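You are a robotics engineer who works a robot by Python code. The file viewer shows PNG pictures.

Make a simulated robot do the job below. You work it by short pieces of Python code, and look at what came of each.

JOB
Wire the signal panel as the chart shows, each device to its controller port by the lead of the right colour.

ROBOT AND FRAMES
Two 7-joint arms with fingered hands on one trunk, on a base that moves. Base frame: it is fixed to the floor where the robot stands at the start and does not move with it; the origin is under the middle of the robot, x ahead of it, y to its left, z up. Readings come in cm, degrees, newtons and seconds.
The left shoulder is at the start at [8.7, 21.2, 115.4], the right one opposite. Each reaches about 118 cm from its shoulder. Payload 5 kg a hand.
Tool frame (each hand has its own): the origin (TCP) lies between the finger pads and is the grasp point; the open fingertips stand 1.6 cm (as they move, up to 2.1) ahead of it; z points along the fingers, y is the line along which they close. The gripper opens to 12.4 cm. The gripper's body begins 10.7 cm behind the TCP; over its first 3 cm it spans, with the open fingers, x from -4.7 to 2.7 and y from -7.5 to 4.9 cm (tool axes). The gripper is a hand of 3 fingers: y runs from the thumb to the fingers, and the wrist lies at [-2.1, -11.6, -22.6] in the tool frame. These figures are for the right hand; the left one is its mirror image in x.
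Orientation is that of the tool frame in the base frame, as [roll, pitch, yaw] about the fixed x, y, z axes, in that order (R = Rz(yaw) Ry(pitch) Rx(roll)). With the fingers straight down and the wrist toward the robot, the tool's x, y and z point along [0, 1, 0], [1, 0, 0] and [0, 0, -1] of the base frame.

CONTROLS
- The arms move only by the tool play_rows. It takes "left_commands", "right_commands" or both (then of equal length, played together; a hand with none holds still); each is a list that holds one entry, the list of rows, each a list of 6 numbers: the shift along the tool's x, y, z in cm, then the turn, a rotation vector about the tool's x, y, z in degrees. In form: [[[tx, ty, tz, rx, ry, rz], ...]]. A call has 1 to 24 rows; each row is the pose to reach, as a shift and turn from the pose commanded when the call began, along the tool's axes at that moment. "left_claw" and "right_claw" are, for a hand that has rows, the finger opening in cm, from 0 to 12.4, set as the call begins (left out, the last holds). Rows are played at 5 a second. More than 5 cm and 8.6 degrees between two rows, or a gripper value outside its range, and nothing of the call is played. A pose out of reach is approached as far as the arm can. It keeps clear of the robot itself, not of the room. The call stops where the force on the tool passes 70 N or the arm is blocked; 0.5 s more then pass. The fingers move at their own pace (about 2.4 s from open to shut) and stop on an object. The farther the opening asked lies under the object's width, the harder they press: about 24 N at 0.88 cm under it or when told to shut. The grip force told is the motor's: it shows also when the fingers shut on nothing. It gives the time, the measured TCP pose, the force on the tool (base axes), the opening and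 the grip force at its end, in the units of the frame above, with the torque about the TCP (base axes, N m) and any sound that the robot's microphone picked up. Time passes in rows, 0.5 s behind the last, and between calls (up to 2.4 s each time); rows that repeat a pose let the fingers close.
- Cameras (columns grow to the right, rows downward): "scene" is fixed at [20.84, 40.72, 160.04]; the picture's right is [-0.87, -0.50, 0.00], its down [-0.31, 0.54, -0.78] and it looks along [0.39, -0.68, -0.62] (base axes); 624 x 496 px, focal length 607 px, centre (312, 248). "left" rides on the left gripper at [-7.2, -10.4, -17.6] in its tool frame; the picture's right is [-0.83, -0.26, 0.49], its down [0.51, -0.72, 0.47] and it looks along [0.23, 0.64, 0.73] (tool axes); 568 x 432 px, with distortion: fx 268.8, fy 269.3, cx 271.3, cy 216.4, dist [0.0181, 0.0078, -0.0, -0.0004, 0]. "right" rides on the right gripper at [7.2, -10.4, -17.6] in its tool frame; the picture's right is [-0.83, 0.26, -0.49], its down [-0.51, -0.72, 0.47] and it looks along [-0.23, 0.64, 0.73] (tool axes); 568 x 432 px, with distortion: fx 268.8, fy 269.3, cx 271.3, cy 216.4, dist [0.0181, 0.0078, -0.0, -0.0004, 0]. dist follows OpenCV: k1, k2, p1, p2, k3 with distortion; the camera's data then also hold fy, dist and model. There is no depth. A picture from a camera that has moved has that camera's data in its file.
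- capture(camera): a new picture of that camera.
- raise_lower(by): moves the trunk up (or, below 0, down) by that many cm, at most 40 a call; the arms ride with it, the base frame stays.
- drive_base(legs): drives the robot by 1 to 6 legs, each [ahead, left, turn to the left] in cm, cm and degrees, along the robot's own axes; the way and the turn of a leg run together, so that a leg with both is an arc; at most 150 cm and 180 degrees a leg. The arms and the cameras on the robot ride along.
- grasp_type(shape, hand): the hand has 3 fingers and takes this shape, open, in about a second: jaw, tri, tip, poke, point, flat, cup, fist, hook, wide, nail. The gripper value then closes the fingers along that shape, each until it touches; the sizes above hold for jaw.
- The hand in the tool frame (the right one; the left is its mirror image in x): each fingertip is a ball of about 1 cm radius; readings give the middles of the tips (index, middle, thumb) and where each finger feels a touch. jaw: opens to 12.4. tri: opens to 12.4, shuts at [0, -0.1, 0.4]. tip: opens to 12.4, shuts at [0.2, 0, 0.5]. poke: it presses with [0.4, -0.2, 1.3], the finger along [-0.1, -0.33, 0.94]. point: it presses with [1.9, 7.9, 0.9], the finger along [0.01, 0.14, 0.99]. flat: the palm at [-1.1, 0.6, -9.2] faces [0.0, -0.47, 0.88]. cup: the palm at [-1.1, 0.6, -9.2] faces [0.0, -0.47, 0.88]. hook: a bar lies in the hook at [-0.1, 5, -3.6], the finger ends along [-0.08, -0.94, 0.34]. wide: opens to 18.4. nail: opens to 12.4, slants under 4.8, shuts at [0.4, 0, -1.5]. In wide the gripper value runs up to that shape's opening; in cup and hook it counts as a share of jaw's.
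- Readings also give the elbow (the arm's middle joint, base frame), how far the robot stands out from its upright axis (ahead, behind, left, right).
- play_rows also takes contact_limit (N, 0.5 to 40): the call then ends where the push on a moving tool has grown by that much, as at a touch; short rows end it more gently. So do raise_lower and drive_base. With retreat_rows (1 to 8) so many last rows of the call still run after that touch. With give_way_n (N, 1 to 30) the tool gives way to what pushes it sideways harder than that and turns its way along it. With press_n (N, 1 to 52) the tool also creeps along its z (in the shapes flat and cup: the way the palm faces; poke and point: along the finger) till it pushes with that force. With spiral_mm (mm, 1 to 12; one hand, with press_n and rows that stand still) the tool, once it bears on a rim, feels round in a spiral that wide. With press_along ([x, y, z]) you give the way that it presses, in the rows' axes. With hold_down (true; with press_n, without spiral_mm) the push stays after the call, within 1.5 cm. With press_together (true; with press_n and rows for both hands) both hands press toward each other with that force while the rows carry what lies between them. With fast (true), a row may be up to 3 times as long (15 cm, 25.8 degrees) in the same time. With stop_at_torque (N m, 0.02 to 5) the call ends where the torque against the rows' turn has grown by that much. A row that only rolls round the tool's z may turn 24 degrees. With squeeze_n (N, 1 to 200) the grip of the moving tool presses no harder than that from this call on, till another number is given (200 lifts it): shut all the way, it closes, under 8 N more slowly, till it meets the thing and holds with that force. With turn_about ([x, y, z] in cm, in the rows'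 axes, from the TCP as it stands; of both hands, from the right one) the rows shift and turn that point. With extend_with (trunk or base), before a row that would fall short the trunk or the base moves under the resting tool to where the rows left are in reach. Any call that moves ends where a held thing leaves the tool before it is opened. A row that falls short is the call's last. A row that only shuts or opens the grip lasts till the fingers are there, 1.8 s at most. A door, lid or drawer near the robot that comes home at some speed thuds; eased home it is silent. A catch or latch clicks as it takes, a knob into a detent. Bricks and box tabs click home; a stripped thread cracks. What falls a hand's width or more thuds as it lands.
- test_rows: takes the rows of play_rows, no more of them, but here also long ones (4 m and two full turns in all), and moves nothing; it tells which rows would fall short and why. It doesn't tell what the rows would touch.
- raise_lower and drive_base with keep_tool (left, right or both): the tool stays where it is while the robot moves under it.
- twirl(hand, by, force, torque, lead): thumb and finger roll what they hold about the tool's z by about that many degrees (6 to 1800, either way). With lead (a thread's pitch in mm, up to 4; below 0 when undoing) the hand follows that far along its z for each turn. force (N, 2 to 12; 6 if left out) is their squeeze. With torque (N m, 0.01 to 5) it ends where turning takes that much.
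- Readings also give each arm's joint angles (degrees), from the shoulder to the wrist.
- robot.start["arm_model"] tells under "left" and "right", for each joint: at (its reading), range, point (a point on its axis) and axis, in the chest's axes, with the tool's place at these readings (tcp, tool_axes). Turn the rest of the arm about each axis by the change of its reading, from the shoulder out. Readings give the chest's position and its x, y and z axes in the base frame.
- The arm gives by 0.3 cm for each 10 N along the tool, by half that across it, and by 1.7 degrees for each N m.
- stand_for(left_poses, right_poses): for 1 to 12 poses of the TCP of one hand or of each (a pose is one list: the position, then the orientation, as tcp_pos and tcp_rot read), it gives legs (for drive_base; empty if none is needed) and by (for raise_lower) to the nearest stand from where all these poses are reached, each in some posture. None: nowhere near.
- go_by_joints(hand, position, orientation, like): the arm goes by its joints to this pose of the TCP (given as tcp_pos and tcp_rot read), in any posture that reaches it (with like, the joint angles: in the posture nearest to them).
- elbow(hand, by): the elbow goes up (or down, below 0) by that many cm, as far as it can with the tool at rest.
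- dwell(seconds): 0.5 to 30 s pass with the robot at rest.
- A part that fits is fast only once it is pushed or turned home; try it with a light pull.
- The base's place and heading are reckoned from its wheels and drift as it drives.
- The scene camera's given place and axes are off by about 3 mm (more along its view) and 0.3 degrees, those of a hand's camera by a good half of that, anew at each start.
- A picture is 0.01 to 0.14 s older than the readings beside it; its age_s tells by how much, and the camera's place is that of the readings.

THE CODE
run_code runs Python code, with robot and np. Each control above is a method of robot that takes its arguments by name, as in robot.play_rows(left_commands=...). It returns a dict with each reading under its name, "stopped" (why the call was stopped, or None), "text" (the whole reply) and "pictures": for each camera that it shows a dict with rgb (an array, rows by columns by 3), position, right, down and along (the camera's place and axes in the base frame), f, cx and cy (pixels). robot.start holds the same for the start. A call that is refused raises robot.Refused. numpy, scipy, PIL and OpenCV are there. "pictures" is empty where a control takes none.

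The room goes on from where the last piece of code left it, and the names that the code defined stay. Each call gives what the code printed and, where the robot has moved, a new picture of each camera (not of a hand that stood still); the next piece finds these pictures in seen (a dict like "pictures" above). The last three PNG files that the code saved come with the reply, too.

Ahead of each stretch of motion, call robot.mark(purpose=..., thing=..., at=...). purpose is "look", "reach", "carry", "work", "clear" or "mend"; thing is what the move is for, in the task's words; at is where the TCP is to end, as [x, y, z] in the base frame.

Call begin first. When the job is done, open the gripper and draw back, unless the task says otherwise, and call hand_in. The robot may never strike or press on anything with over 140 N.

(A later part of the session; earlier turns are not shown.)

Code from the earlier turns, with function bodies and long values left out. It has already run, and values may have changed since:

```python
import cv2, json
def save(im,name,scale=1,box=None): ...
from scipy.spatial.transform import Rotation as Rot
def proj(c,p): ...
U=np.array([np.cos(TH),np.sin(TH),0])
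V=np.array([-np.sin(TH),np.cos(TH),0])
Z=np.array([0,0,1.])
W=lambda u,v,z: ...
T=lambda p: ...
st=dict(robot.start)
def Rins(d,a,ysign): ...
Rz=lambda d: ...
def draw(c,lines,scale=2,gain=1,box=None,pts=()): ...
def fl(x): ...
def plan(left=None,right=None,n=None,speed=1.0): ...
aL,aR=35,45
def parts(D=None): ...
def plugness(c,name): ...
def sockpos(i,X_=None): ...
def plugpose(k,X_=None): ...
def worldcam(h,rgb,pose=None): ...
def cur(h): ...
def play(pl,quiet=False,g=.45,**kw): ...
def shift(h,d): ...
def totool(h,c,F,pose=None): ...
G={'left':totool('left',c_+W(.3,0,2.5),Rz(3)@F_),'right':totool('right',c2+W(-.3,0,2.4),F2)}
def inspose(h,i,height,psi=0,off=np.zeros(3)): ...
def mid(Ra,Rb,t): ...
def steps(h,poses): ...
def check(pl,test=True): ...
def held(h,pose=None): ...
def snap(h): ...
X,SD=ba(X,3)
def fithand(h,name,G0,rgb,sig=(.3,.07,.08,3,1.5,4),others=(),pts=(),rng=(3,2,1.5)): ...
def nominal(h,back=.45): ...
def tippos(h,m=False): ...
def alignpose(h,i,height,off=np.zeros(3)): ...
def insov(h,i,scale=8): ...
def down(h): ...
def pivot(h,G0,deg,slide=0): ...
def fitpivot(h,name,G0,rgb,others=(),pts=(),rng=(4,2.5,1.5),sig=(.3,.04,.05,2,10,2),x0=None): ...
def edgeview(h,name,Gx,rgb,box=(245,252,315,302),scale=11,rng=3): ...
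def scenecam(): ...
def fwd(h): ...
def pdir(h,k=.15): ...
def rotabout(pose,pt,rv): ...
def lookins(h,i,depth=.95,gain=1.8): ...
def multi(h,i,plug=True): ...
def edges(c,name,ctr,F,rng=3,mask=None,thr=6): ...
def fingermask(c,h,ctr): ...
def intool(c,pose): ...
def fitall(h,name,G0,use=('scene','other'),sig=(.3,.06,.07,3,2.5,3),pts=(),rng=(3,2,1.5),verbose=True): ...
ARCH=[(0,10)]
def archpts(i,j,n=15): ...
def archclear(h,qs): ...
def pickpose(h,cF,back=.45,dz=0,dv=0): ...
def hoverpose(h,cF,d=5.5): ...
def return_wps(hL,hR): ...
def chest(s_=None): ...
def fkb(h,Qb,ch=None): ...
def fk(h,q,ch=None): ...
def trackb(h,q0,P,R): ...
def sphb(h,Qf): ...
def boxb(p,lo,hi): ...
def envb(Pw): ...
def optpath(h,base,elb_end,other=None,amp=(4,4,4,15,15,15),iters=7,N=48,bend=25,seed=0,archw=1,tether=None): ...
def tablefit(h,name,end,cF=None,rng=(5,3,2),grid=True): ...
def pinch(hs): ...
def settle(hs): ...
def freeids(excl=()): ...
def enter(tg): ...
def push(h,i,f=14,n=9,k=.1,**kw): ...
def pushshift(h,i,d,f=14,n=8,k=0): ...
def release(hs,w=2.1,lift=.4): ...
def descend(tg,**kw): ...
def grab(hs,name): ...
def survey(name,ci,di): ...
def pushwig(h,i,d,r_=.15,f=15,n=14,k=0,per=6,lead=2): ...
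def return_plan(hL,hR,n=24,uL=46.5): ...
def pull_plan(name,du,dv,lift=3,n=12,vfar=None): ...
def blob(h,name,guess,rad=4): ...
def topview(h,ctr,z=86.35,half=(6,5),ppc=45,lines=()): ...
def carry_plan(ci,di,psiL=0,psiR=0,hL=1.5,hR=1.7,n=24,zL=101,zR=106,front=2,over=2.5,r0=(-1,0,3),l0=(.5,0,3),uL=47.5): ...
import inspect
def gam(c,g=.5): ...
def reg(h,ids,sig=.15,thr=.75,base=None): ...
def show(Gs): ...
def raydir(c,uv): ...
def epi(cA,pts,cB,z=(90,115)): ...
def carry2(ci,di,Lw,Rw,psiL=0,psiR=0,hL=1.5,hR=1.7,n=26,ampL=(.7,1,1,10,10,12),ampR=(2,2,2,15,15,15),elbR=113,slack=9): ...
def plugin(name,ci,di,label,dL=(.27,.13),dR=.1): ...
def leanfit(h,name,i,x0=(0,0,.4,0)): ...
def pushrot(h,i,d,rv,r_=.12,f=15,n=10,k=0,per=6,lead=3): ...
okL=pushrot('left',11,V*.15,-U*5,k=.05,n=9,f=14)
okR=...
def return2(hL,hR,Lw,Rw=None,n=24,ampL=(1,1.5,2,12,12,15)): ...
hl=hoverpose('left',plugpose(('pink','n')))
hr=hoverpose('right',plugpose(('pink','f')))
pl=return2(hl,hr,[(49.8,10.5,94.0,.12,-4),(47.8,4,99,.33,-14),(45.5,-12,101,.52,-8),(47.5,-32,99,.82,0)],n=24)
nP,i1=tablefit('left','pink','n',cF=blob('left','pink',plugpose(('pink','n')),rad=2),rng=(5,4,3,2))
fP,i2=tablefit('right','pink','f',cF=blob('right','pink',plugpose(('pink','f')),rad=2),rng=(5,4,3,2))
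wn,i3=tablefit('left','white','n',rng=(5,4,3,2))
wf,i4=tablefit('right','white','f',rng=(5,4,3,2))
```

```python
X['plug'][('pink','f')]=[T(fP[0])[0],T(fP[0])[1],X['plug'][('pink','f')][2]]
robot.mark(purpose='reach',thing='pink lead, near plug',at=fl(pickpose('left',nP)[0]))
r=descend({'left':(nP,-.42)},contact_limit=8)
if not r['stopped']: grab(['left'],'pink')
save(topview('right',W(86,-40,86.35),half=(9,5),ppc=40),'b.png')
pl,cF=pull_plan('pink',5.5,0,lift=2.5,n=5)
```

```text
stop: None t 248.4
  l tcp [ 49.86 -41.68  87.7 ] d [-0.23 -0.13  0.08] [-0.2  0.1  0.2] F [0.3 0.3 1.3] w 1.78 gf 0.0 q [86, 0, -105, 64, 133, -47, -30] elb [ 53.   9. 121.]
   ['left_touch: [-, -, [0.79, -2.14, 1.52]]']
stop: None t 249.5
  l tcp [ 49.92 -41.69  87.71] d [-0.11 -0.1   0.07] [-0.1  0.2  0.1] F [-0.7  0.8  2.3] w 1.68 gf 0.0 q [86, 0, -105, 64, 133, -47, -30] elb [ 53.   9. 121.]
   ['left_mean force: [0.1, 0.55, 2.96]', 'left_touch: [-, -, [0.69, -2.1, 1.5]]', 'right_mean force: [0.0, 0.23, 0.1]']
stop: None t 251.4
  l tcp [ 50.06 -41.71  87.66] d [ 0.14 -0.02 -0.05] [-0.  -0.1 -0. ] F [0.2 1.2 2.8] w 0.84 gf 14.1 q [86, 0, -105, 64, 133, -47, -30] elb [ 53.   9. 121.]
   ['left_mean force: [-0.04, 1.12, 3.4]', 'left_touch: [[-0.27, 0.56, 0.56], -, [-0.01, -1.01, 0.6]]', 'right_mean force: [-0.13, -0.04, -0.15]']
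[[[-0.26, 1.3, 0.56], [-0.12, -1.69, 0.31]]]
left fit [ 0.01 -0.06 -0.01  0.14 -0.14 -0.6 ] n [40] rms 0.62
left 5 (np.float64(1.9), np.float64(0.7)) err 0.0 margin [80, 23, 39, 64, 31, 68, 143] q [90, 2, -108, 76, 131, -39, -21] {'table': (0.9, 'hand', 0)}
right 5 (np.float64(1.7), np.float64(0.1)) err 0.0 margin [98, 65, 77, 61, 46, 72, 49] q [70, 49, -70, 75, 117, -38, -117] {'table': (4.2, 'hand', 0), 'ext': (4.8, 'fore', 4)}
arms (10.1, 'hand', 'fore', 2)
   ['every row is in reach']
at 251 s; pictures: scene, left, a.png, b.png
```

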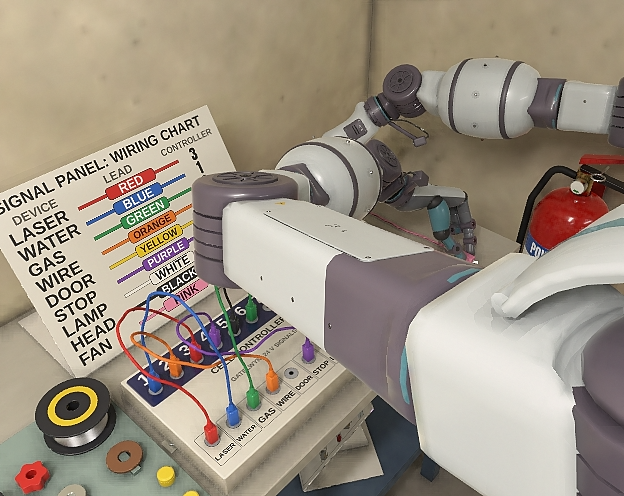

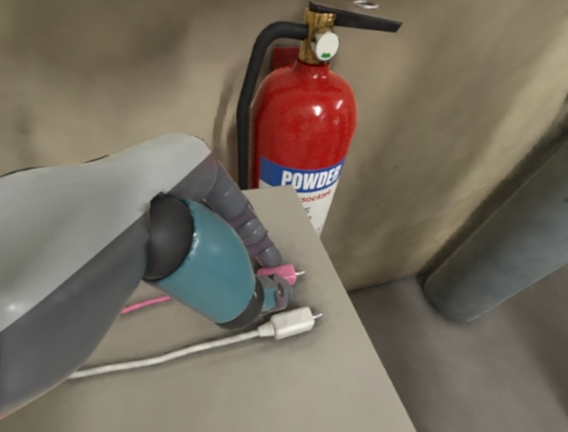

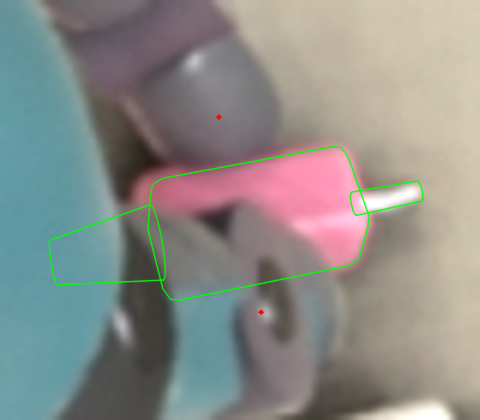

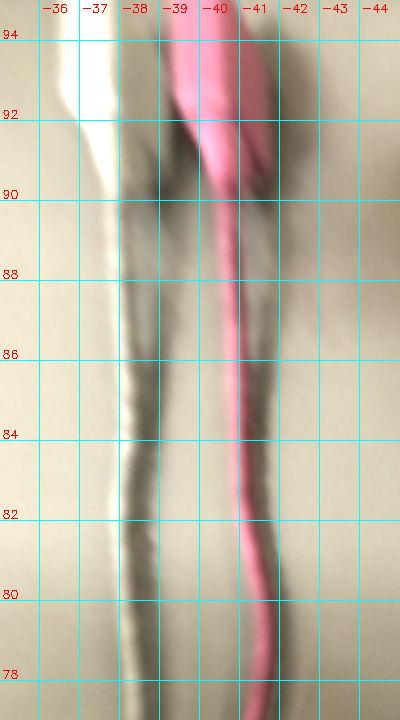

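```python
pl,cF=pull_plan('pink',6,-1,lift=2.5,n=6)
robot.mark(purpose='carry',thing='pink lead, drawn clear of the white plug',at=fl(pl['left'][-1][0]))
play(pl,g=.8)
cF=blob('right','pink',cF,rad=3);fP,i2=tablefit('right','pink','f',cF=cF,rng=(5,4,3,2))
save(i2,'a.png');save(topview('right',fP[0]),'b.png')
```

```text
left 6 (np.float64(1.6), np.float64(0.4)) err 0.0 margin [80, 23, 39, 63, 31, 68, 142] q [90, 0, -108, 76, 131, -39, -21] {'table': (0.8, 'hand', 0)}
right 6 (np.float64(1.4), np.float64(0.1)) err 0.01 margin [98, 65, 78, 61, 46, 72, 49] q [70, 50, -69, 75, 117, -38, -117] {'table': (4.2, 'hand', 0), 'ext': (4.5, 'fore', 5)}
arms (9.5, 'hand', 'fore', 3)
   ['every row is in reach']
stop: None t 253.2
  l tcp [ 43.93 -42.81  90.14] d [-0.13 -0.1  -0.02] [0.2 0.4 0. ] F [-0.4 -0.7 -0.1] w 0.66 gf 6.4 q [89, 0, -108, 75, 130, -39, -21] elb [ 54.  10. 123.]
  r tcp [ 81.9  -41.08  92.14] d [ 0.02 -0.06  0.22] [ 0.1  0.2 -0. ] F [-0.6  0.8 -0.2] w 1.8 gf 0.4 q [71, 50, -70, 75, 118, -38, -118] elb [ 25. -60. 119.]
   ['left_touch: [[-0.23, 0.57, 0.66], -, [-0.03, -0.88, 0.32]]']
right pink moved [-0.05 -0.1   5.54] n 51 rms 0.6 at [ 85.97 -41.18  86.75]
at 253 s; pictures: scene, right, left, a.png, b.png
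```

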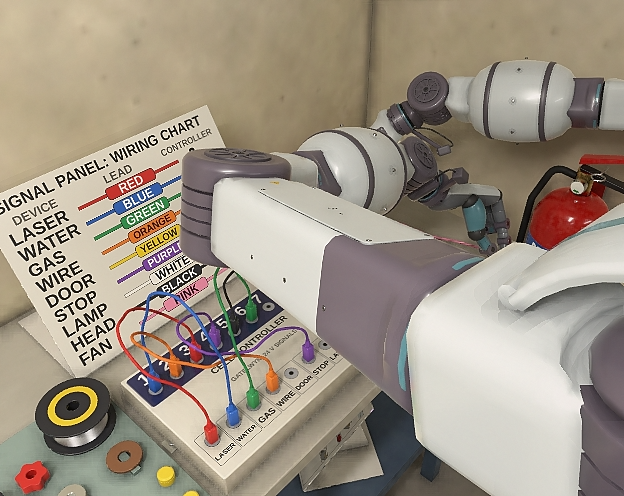

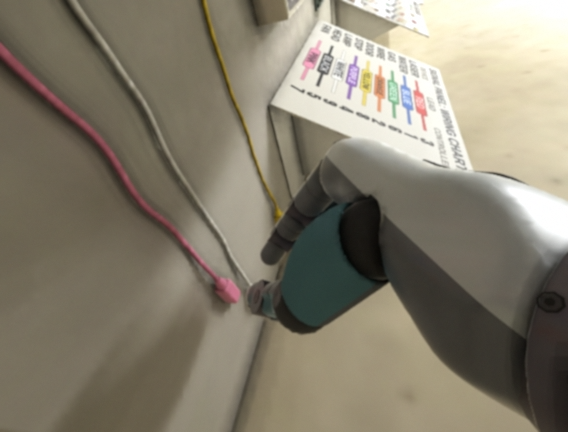

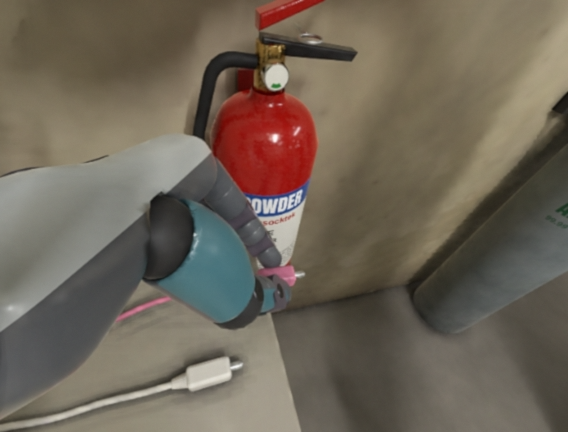

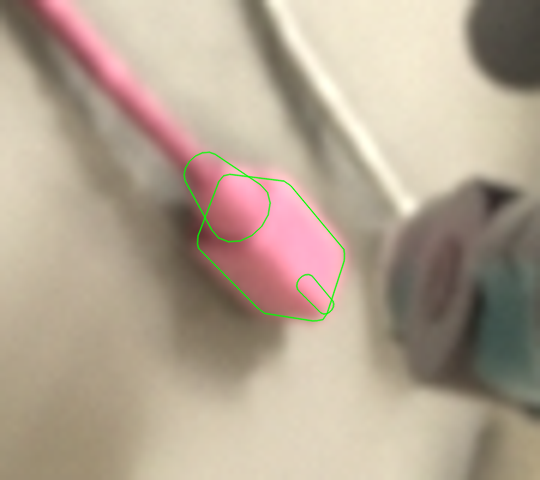

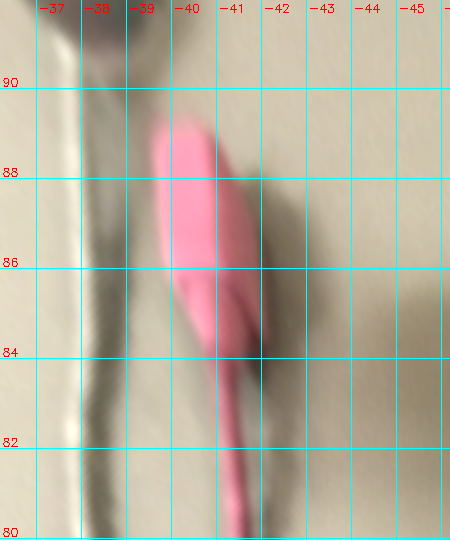

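```python
fP=(fP[0],Rz(-1.5)@fP[1])
robot.mark(purpose='reach',thing='pink lead, far plug',at=fl(pickpose('right',fP)[0]))
r=descend({'right':(fP,-.15)},contact_limit=8)
if not r['stopped']:
    grab(['right'],'pink')
    print(T(cur('left')[0]),T(cur('right')[0]),T(inspose('left',17,1.5)[0]),T(inspose('right',6,1.7,15)[0]))
```

```text
stop: None t 256.2
  r tcp [ 85.37 -41.3   87.73] d [0.05 0.04 0.  ] [0.2 0.  0.2] F [-0.4  0.1 -0.8] w 1.8 gf 0.0 q [69, 42, -67, 61, 122, -46, -131] elb [ 29. -56. 116.]
   ['left_touch: [[-0.29, 0.61, 0.56], -, [-0.08, -0.76, 0.35]]']
stop: None t 256.9
  r tcp [ 85.34 -41.29  87.71] d [ 0.01  0.05 -0.02] [ 0.1 -0.1 -0.1] F [-0.  -0.4  4.2] w 1.8 gf 0.0 q [69, 42, -67, 61, 122, -46, -131] elb [ 28. -56. 116.]
   ['left_mean force: [0.2, 0.11, -0.04]', 'left_touch: [[-0.27, 0.6, 0.62], -, [-0.12, -0.85, 0.46]]', 'right_mean force: [0.5, -0.28, 2.95]', 'right_touch: [[0.56, 2.02, 1.7], -, -]']
stop: None t 258.9
  r tcp [ 85.37 -41.28  87.72] d [0.03 0.01 0.01] [0.1 0.  0.1] F [-0.9  0.3  4.1] w 0.94 gf 14.0 q [69, 42, -67, 61, 122, -46, -131] elb [ 28. -56. 116.]
   ['left_mean force: [-0.12, -0.27, 0.0]', 'left_touch: [[-0.21, 0.6, 0.6], -, [-0.14, -0.79, 0.41]]', 'right_mean force: [0.29, 1.24, 3.8]', 'right_touch: [[0.29, 0.91, 0.83], -, [0.12, -0.68, 0.24]]']
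[[[0.37, 1.46, 0.56], [0.02, -1.53, 0.31]]]
right fit [-0.1   0.09  0.06  0.82  0.23  0.56] n [30] rms 0.71
[ 43.95 -42.79  90.14] [ 85.37 -41.28  87.72] [ 52.21 -12.36  94.59] [65.84 -5.64 94.51]
at 259 s; pictures: scene, right, a.png
```

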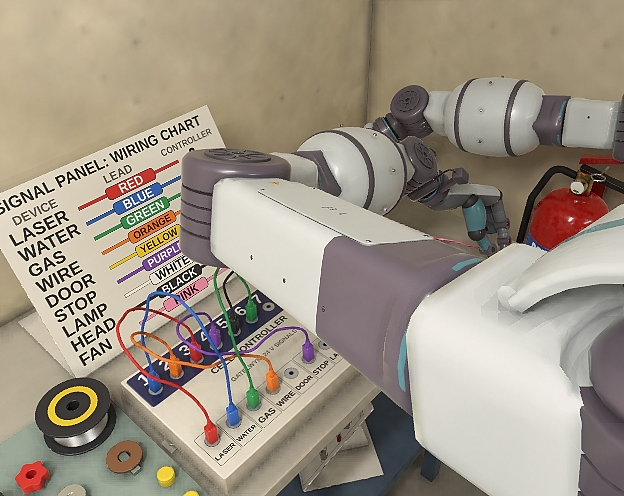

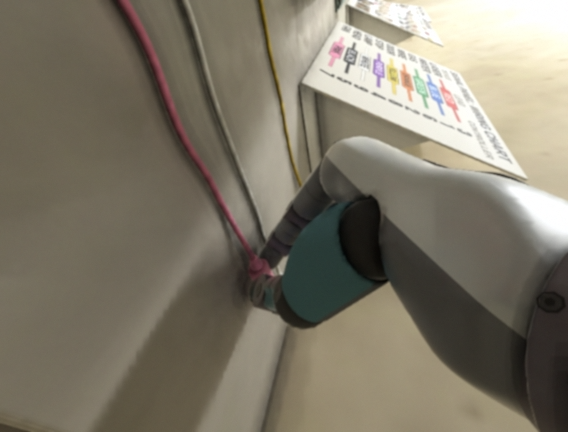

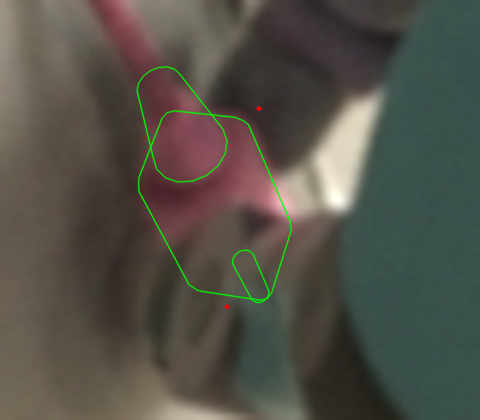

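```python
pl=carry2(6,17,[(45,-42.6,93.3,0.03,0),(47.5,-37,99,.3,0),(48.5,-23,101,.68,0),(50.3,-13.2,97.3,.95,0)],
 [(83.5,-41.2,91,0.02,0),(79,-38,99,.28,0),(72,-24,105.5,.65,0),(67,-8,100,.95,0)],psiR=18,n=22,slack=8,ampL=(1.5,1.5,1.5,12,12,12))
```

```text
left cost 19 arch 2.2 hard 7.4 elbow z [124.0, 135.0, 145.0, 141.0, 129.0, 121.0] q6 [-39.0, -32.0, -20.0, -24.0, -51.0, -70.0] bump [ -1.   1.  -0.  -3.  -6. -27.]
right cost 37 arch 3.5 hard 2.6 elbow z [116.0, 124.0, 129.0, 129.0, 125.0, 118.0] q6 [-45.0, -42.0, -42.0, -45.0, -38.0, -30.0] bump [  1.   1.  -1. -27.  -9.  -1.]
gap [41, 37, 34, 32, 31, 29, 27, 24, 21, 19, 16]
left [[45, -43, 93], [46, -41, 96], [47, -38, 98], [47, -35, 99], [47, -32, 100], [48, -28, 100], [48, -24, 100], [49, -20, 100], [49, -16, 99], [50, -13, 97], [52, -12, 95]]
right [[83, -41, 91], [81, -40, 95], [80, -38, 98], [78, -36, 100], [77, -32, 102], [75, -28, 104], [73, -23, 105], [71, -17, 104], [69, -11, 102], [67, -7, 98], [66, -6, 95]]
q4 [ 78.  85.  93. 100. 109. 117. 125. 132. 137. 137. 134.]
left 22 (np.float64(2.2), np.float64(6.8)) err 0.0 margin [48, 24, 20, 7, 34, 45, 145] q [84, 35, -114, 134, -12, -69, 27] {'table': (3.6, 'hand', 0), 'panel': (3.4, 'hand', 21)}
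right 22 (np.float64(3.3), np.float64(9.3)) err 0.0 margin [77, 66, 57, 39, 42, 70, 44] q [73, 43, -82, 101, 89, -29, 32] {'side': (5.3, 'fore', 7), 'table': (1.4, 'hand', 0), 'panel': (3.3, 'hand', 21), 'ext': (3.4, 'fore', 0)}
arms (6.8, 'hand', 'cam', 10)
   ['every row is in reach']
at 259 s; pictures: scene
```

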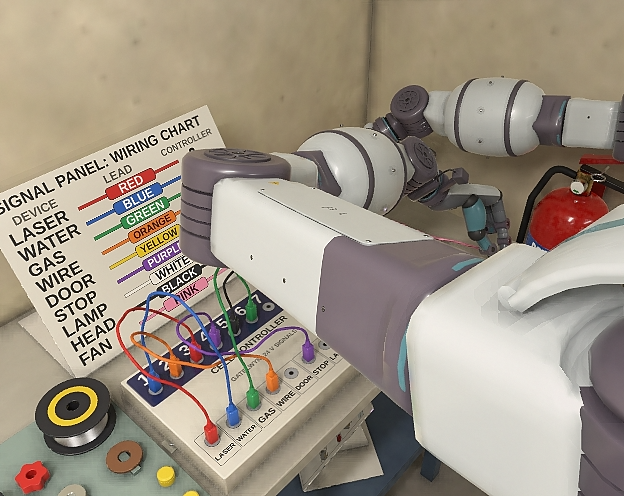

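```python
pl=carry2(6,17,[(45,-42.6,93.3,0.03,0),(47.5,-37,99,.3,0),(48.5,-23,101,.68,0),(50.3,-13.2,97.3,.95,0)],
 [(83.5,-41.2,91,0.02,0),(79,-38,99,.28,0),(72,-24,105.5,.65,0),(67,-8,100,.95,0)],psiR=18,n=24,slack=8,ampL=(1.5,1.5,1.5,12,12,12),ampR=(2,2,2,12,12,12))
if max(steps(h,pl[h])[1] for h in pl)<8.45:
    robot.mark(purpose='carry',thing='pink lead to FAN and port 7',at=fl(pl['left'][-1][0]))
    play(pl,g=.8);survey('pink',6,17)
```

```text
left cost 18 arch 2.1 hard 7.3 elbow z [124.0, 134.0, 142.0, 144.0, 132.0, 124.0] q6 [-39.0, -34.0, -25.0, -18.0, -42.0, -66.0] bump [ -1.   0.  -0.  -4.  -5. -26.]
right cost 41 arch 3.5 hard 2.5 elbow z [116.0, 123.0, 129.0, 130.0, 127.0, 121.0] q6 [-45.0, -42.0, -41.0, -44.0, -40.0, -33.0] bump [  1.   1.  -1. -24.  -7.  -4.]
gap [41, 37, 35, 33, 31, 30, 28, 26, 23, 21, 18, 16]
left [[45, -43, 93], [46, -42, 96], [46, -40, 98], [47, -37, 99], [47, -34, 100], [47, -30, 100], [48, -26, 100], [48, -22, 101], [49, -19, 100], [50, -15, 99], [51, -13, 97], [52, -12, 95]]
right [[84, -41, 91], [82, -40, 95], [80, -39, 97], [79, -37, 100], [77, -34, 102], [76, -30, 103], [74, -25, 105], [72, -21, 105], [70, -15, 103], [68, -10, 101], [67, -7, 98], [66, -6, 95]]
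q4 [ 77.  83.  90.  97. 105. 113. 121. 128. 133. 137. 137. 134.]
left 24 (np.float64(2.0), np.float64(6.3)) err 0.01 margin [49, 23, 21, 6, 34, 45, 144] q [84, 35, -114, 134, -12, -69, 28] {'table': (3.6, 'hand', 0), 'panel': (3.4, 'hand', 23)}
right 24 (np.float64(3.0), np.float64(7.9)) err 0.0 margin [76, 66, 57, 40, 42, 70, 44] q [74, 43, -83, 101, 89, -28, 32] {'side': (5.3, 'up', 7), 'table': (1.3, 'hand', 0), 'panel': (3.3, 'hand', 23), 'ext': (3.3, 'fore', 0)}
arms (6.7, 'hand', 'cam', 10)
   ['every row is in reach']
stop: stopped in row 19 (right hand): the held thing left the tool; the commanded pose is now the measured one t 263.1
  l tcp [ 48.67 -20.44  99.89] d [-3.54 -8.08  5.3 ] [  0.3  23.2 -16.4] F [-0.6 -1.  -0.8] w 0.63 gf 13.1 q [96, 33, -107, 130, 29, -43, 17] elb [ 54.  36. 129.]
  r tcp [ 71.24 -18.13 103.67] d [  5.36 -12.51   9.16] [-27.2 -21.5  10.6] F [-0.6 -0.4 -1.7] w 0.0 gf 1.8 q [86, 49, -82, 104, 76, -42, 18] elb [ 29. -60. 126.]
   ['left_touch: [[-0.27, 0.63, 0.54], -, [-0.23, -0.82, 0.37]]', 'stopped in row 19 (right hand): the held thing left the tool; the commanded pose is now the measured one']
left sockets [17] hand err [ 0.08 -0.05  0.08] [ 0.01 -0.04 -0.03] res 0.5
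left fit [ 0.   -0.    0.01  0.4  -0.67 -0.39] sd [1.8 1.6 1. ] hand err [ 0.06  0.04 -0.  ] n [40, 5] rms 0.61
right sockets [7, 8] hand err [0.01 0.13 0.06] [ 0.07  0.01 -0.03] res 0.8
right fit [0. 0. 0. 0. 0. 0.] sd [3.  2.  2.5] hand err [0. 0. 0.] n [0, 0, 0] rms 0.0
left tip [-4.73 -8.13  6.79] axis [-0.4   0.07 -0.92] est-meas [ 0.11 -0.03  0.08]
right tip [  6.4  -13.82  10.67] axis [ 0.39 -0.42 -0.82] est-meas [0.01 0.13 0.06]
at 264 s; pictures: scene, right, left, a.png
```

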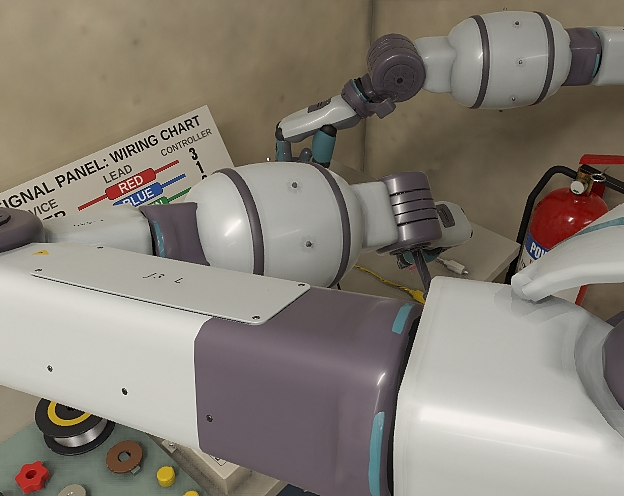

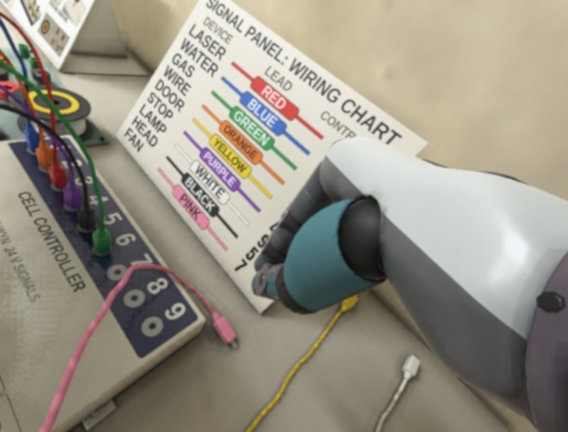

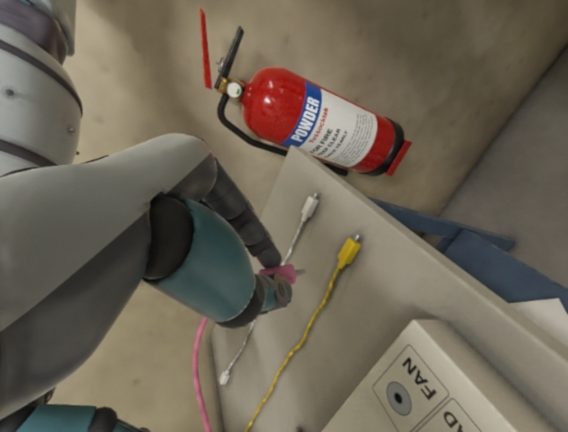

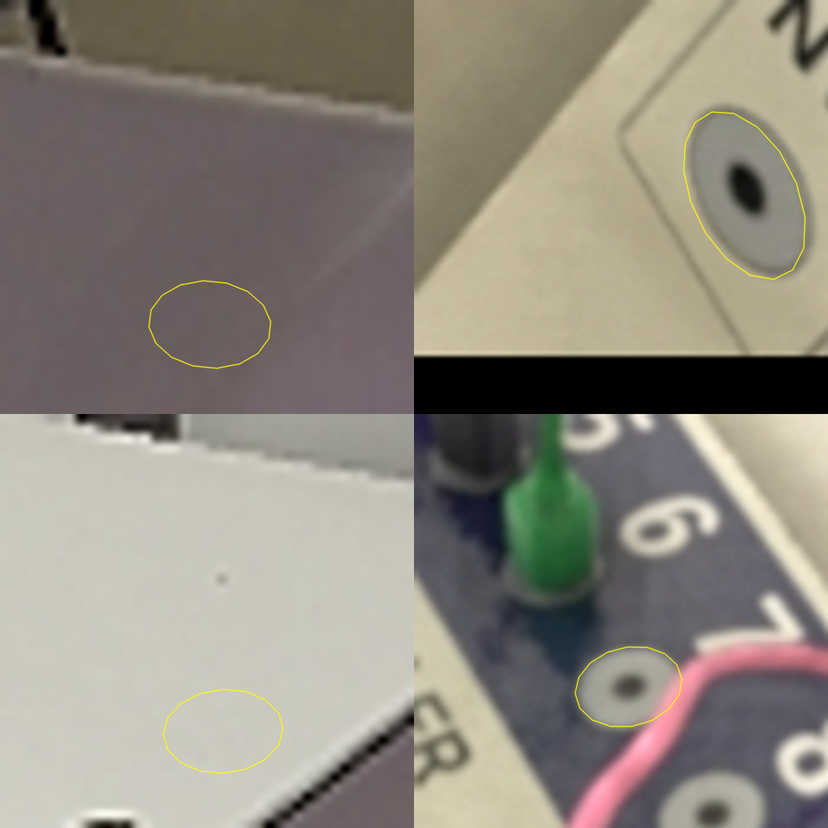

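```python
cR=worldcam('right',snap('right')['rgb']);cL=worldcam('left',snap('left')['rgb']);cS=scenecam()
save(draw(cR,[],3,1.2,(0,150,340,432)),'a.png');save(draw(cL,[],3,1.2,(100,150,440,432)),'b.png');save(draw(cS,[],3,1.1,(220,60,560,340)),'c.png')
print(T(cR['position']),T(cL['position']))
for z in (86.8,88,90): 
    d=raydir(cR,(224,329));o=cR['position'];print(z,T(o+d*(z-o[2])/d[2]))
print(r['text'][:10]);print({k:st[k] for k in st if k.startswith('right')})
```

```text
[ 58.3  -21.67 120.94] [ 36.88  -5.59 110.18]
86.8 [ 72.77 -16.83  86.8 ]
88 [ 72.26 -17.    88.  ]
90 [ 71.42 -17.28  90.  ]
time_s: 25
{'right_tcp_pos': [65.8, -32.78, 103.67], 'right_tcp_rot': [172.0, -11.0, 110.5], 'right_wrist_force': [-0.7, -0.3, -1.7], 'right_torque': [0.09, -0.04, -0.02], 'right_gripper_width': 0.0, 'right_finger_force': 1.8, 'right_shape': 'tip', 'right_fingertips': [[0.37, 0.92, 0.63], [-1.16, -0.5, -5.76], [0.04, -1.15, 0.35]], 'right_joint angles': [85.9, 48.7, -82.3, 103.9, 76.5, -41.8, 17.7], 'right_elbow': [15.45, -64.24, 126.28], "right joints allow a turn about the tool's z of": [150.0, -180.0], 'right_mean force': [0.29, 1.24, 3.8], 'right_touch': [[0.29, 0.91, 0.83], None, [0.12, -0.68, 0.24]]}
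at 264 s; pictures: a.png, b.png, c.png
```

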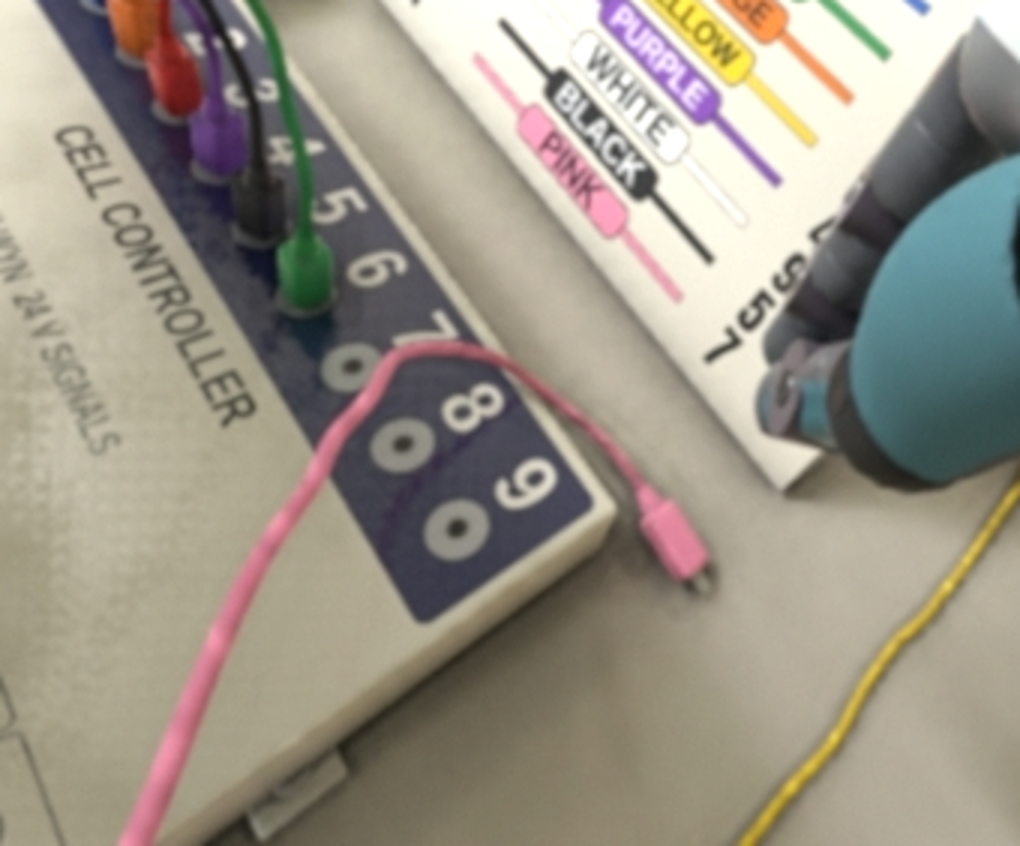

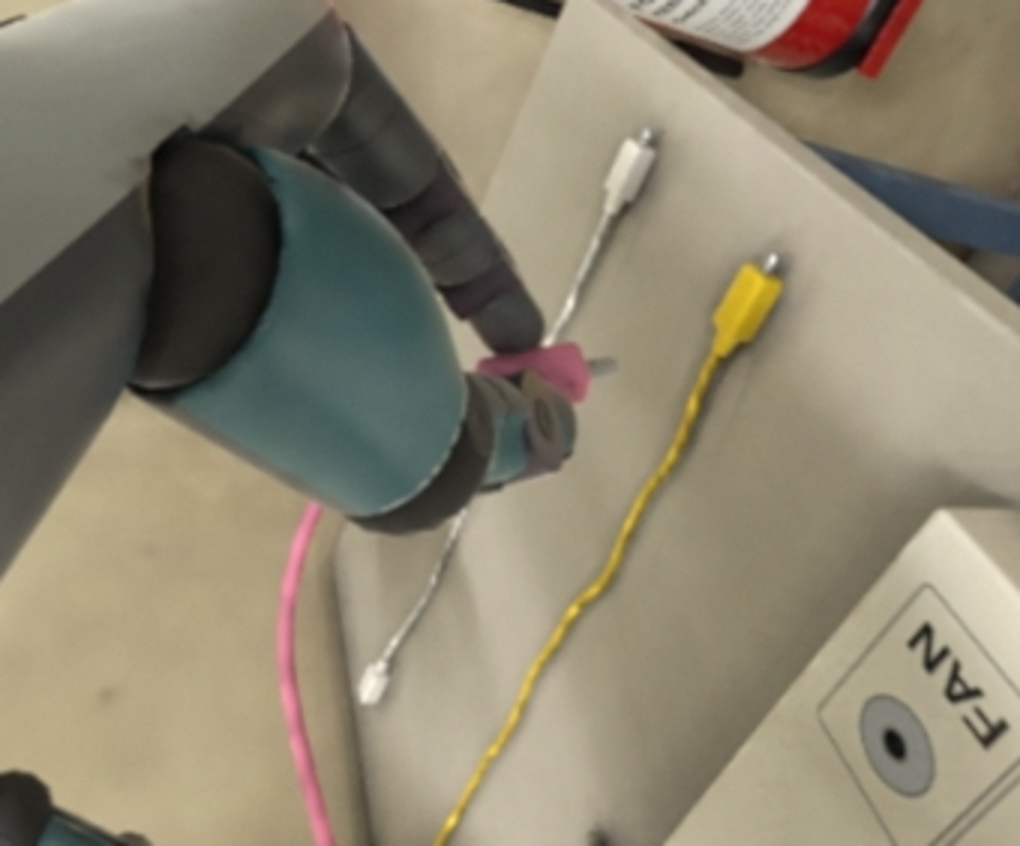

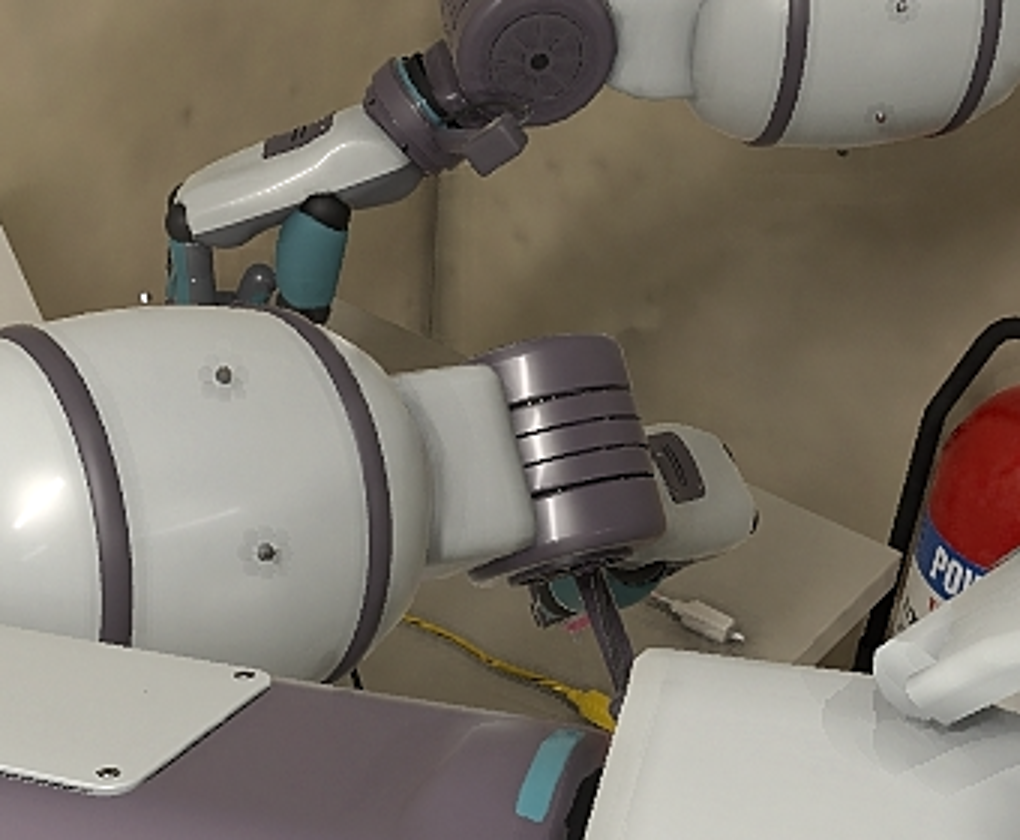

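```python
print([ (p.min(0).round(2),p.max(0).round(2)) for p in parts()])
pL0,RL0=cur('left');pR0,RR0=cur('right')
print(T(held('left')[1][:,0]),T(RL0[:,2]),T(RL0[:,1]))
Rw_=Rins(Rz(15)@-V,aR,1)
for tgt in [(61,-22,127)]:
    RLt=Rz(-5)@Rot.from_rotvec(np.radians(12)*V).as_matrix()@RL0
    pl=plan(left=[(W(53,-20,109),mid(RL0,RLt,.3)),(W(59.5,-20.5,119),mid(RL0,RLt,.7)),(W(*tgt),RLt)],right=[(W(71,-27,103),mid(RR0,Rw_,.4)),(W(69,-35,98.5),Rw_)],n=18)
    print(T(RLt@G['left'][1][:,0]));Q=check(pl)
    print(fkb('left',np.array(Q['left']))[2][::3,3].round(0),fkb('right',np.array(Q['right']))[2][::3,3].round(0))
```

```text
[(array([-1.4 , -0.65, -0.64]), array([1.4 , 0.65, 0.64])), (array([-2.8, -0.5, -0.5]), array([-1.4,  0.5,  0.5])), (array([ 1.4 , -0.16, -0.16]), array([2.35, 0.16, 0.16]))]
[-0.4   0.07 -0.92] [ 0.5  -0.2  -0.84] [-0.27 -0.96  0.06]
[-0.57  0.12 -0.81]
left 18 (np.float64(1.8), np.float64(0.9)) err 0.0 margin [45, 56, 35, 14, 52, 72, 137] q [125, 33, -102, 109, 112, -37, -35] {}
right 18 (np.float64(1.3), np.float64(2.4)) err 0.0 margin [84, 72, 65, 40, 39, 69, 155] q [71, 58, -70, 85, 125, -46, -9] {'side': (3.2, 'up', 15)}
arms (9.6, 'hand', 'cam', 4)
   ['every row is in reach']
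[[ 60.  24. 130.]
 [ 61.  25. 136.]
 [ 60.  26. 142.]
 [ 59.  26. 147.]
 [ 58.  26. 150.]
 [ 58.  25. 150.]] [[ 15. -65. 126.]
 [ 13. -65. 126.]
 [ 10. -66. 125.]
 [  9. -66. 124.]
 [  7. -66. 123.]
 [  6. -66. 122.]]
at 264 s; pictures: scene
```

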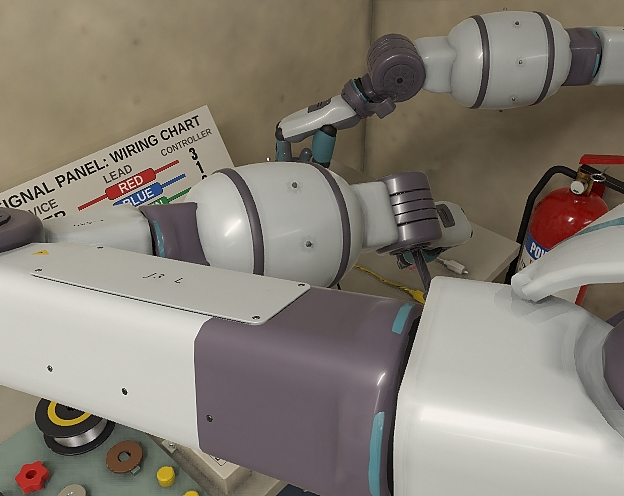

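```python
Rw_=Rins(Rz(2)@-V,aR,1)
pl=plan(left=[(W(53,-19.5,109),mid(RL0,RLt,.3)),(W(59.5,-19.5,119),mid(RL0,RLt,.7)),(W(61,-20.5,127),RLt)],right=[(W(71.5,-26,103),mid(RR0,Rw_,.4)),(W(70,-31.5,99),Rw_)],n=20)
Q=check(pl);print(fkb('right',np.array(Q['right']))[2][::3,3].round(0))
robot.mark(purpose='mend',thing='pink lead, lift the dropped plug by its cord',at=fl(pl['left'][-1][0]))
play(pl,g=.8,right_claw=3.2)
```

```text
left 20 (np.float64(1.6), np.float64(0.8)) err 0.0 margin [45, 56, 35, 14, 51, 72, 136] q [125, 34, -102, 110, 113, -37, -36] {}
right 20 (np.float64(1.3), np.float64(2.4)) err 0.01 margin [84, 72, 65, 40, 55, 73, 155] q [72, 60, -75, 95, 109, -30, 16] {'side': (2.3, 'up', 19)}
arms (8.7, 'hand', 'cam', 9)
   ['every row is in reach']
[[ 15. -65. 126.]
 [ 12. -65. 126.]
 [ 10. -66. 125.]
 [  9. -66. 125.]
 [  7. -66. 124.]
 [  6. -67. 123.]
 [  4. -67. 123.]]
stop: None t 268.6
  l tcp [ 61.01 -20.32 127.34] d [0.01 0.18 0.34] [-0.5  0.1  0. ] F [ 0.8  0.3 -0.7] w 0.65 gf 6.1 q [125, 35, -102, 110, 114, -37, -36] elb [ 51.  39. 150.]
  r tcp [ 69.95 -31.62  99.19] d [-0.05 -0.12  0.19] [-0.2 -0.  -0.1] F [ 0.4 -0.  -0.1] w 2.92 gf 0.1 q [72, 60, -75, 95, 109, -30, 16] elb [ 18. -64. 123.]
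   ['left_touch: [[-0.32, 0.64, 0.65], -, [-0.12, -0.83, 0.44]]']
at 269 s; pictures: scene, right, left
```

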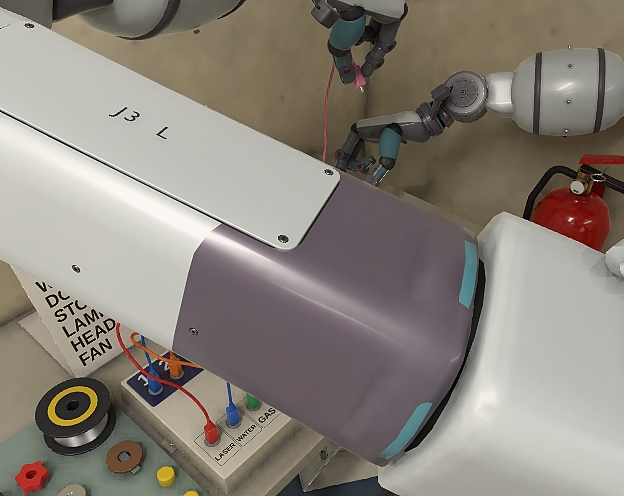

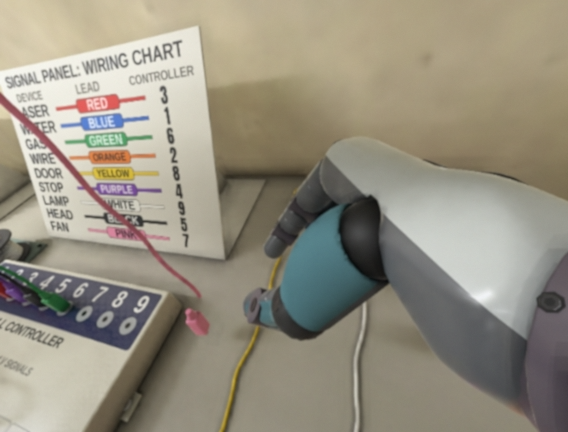

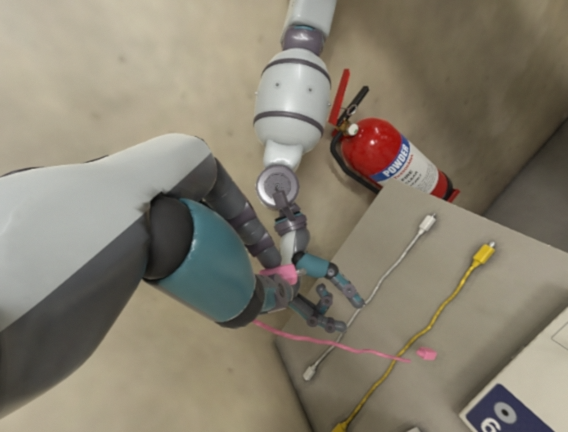

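```python
ims=[]
for k in range(2):
    pr=robot.capture(camera='right');print(pr['time_s'] if 'time_s' in pr else pr.keys(),pr['pictures']['right'].get('age_s'))
    cR=worldcam('right',pr['pictures']['right']['rgb']);cL=worldcam('left',snap('left')['rgb'])
    ims.append(np.hstack([draw(cR,[],5,1.2,(140,250,260,360)),draw(cL,[],5,1.1,(360,300,480,410))]))
save(np.vstack(ims),'a.png')
```

```text
dict_keys(['stopped', 'text', 'taken', 'pictures']) 0.106
dict_keys(['stopped', 'text', 'taken', 'pictures']) 0.105
at 272 s; pictures: a.png
```

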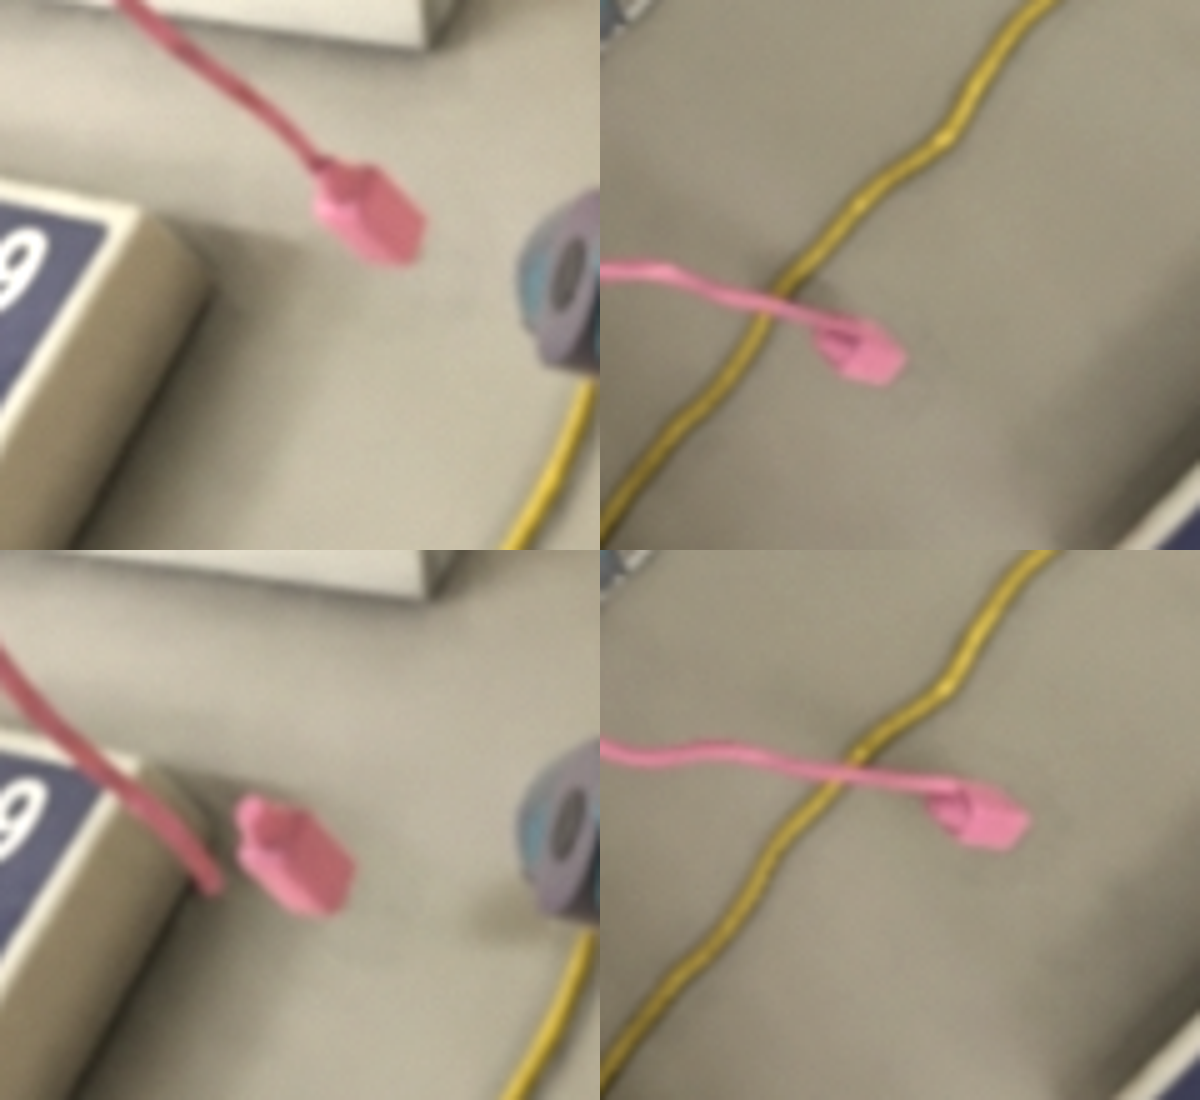

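```python
def cen(c,box,name='pink'):
    al=plugness(c,name)[box[1]:box[3],box[0]:box[2]];m=(al>np.median(al)+.45*(al.max()-np.median(al))).astype(np.uint8)
    m=cv2.morphologyEx(m,cv2.MORPH_OPEN,np.ones((7,7) if box[0]<300 else (5,5),np.uint8));n,lab,s,ce=cv2.connectedComponentsWithStats(m)
    if n<2:return None
    k=1+np.argmax(s[1:,4]);return ce[k]+box[:2]
def tri(c1,u1,c2,u2):
    A=np.zeros((3,3));b=np.zeros(3)
    for c,u in((c1,u1),(c2,u2)):
        d=raydir(c,u);M=np.eye(3)-np.outer(d,d);A+=M;b+=M@c['position']
    return np.linalg.solve(A,b)
UR=[];UL=[]
for k in range(14):
    cR=worldcam('right',snap('right')['rgb']);cL=worldcam('left',snap('left')['rgb'])
    UR.append(cen(cR,(150,265,245,360)));UL.append(cen(cL,(380,325,480,410)))
UR=np.array(UR);UL=np.array(UL);print(np.hstack([UR,UL]).round(1))
print(T(tri(cR,UR.mean(0),cL,UL.mean(0))),T(tri(cR,UR[-6:].mean(0),cL,UL[-6:].mean(0))))
```

```text
[[182.9 340.4 431.7 349.7]
 [204.2 318.9 414.1 359.7]
 [211.7 300.4 415.9 365.6]
 [199.3 309.2 431.7 359.8]
 [182.3 332.4 439.8 351.2]
 [188.9 335.7 425.8 352.9]
 [208.7 310.1 413.4 362.6]
 [207.9 302.  421.8 363.9]
 [189.6 322.1 437.8 354.7]
 [182.  337.7 435.3 350.6]
 [198.7 324.  420.1 356.4]
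 [210.2 305.  415.5 363.7]
 [202.9 307.9 428.1 360.5]
 [185.4 327.4 439.1 352.5]]
[ 67.69 -21.69  91.01] [ 67.39 -21.53  90.98]
at 278 s; pictures: none, as the robot has not moved
```

```python
pL1,RL1=cur('left')
pl=plan(left=[(pL1-Z*2.6,RL1)],right=[(W(68,-28.5,92),Rins(Rz(0)@-V,aR,1))],n=8)
Q=check(pl)
robot.mark(purpose='mend',thing='pink lead, steady the hanging plug on the table',at=fl(pl['left'][-1][0]))
play(pl,g=.8)
UR=[];UL=[]
for k in range(4):
    cR=worldcam('right',snap('right')['rgb']);cL=worldcam('left',snap('left')['rgb'])
    a=proj(cR,W(67.6,-21.6,88.6)).astype(int);b=proj(cL,W(67.6,-21.6,88.6)).astype(int)
    UR.append(cen(cR,(a[0]-50,a[1]-50,a[0]+45,a[1]+50)));UL.append(cen(cL,(b[0]-40,b[1]-40,b[0]+40,b[1]+40)))
print(np.hstack([UR,UL]).round(1),T(tri(cR,UR[-1],cL,UL[-1])))
save(np.hstack([draw(cR,[],6,1.2,(a[0]-50,a[1]-50,a[0]+50,a[1]+50)),draw(cL,[],7.5,1.1,(b[0]-40,b[1]-40,b[0]+40,b[1]+40))]),'a.png')
```

```text
left 8 (np.float64(0.4), np.float64(0.0)) err 0.0 margin [45, 58, 44, 33, 51, 78, 136] q [124, 35, -103, 111, 111, -35, -36] {}
right 8 (np.float64(1.3), np.float64(0.3)) err 0.0 margin [98, 82, 68, 48, 56, 85, 152] q [68, 59, -79, 96, 103, -22, 20] {'side': (2.3, 'fore', 0), 'table': (4.5, 'hand', 7), 'ext': (5.0, 'fore', 7)}
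arms (17.7, 'hand', 'cam', 0)
   ['every row is in reach']
stop: None t 282.1
  l tcp [ 61.02 -20.22 124.81] d [0.01 0.13 0.14] [-0.1  0.   0. ] F [0.2 0.4 0.2] w 0.7 gf 6.9 q [124, 35, -103, 111, 112, -35, -36] elb [ 51.  38. 149.]
  r tcp [ 68.06 -28.44  92.11] d [0.06 0.06 0.11] [ 0.  -0.2 -0.1] F [ 0.1  0.  -0.4] w 2.92 gf 0.0 q [69, 59, -79, 96, 102, -22, 21] elb [ 18. -64. 120.]
   ['left_touch: [[-0.22, 0.62, 0.47], -, [-0.12, -0.77, 0.42]]']
[[216.  286.1 421.5 358.3]
 [216.9 282.1 421.9 357.8]
 [216.6 284.4 421.6 358.1]
 [216.7 284.4 421.6 358.1]] [ 68.22 -22.    88.61]
at 283 s; pictures: scene, right, left, a.png
```

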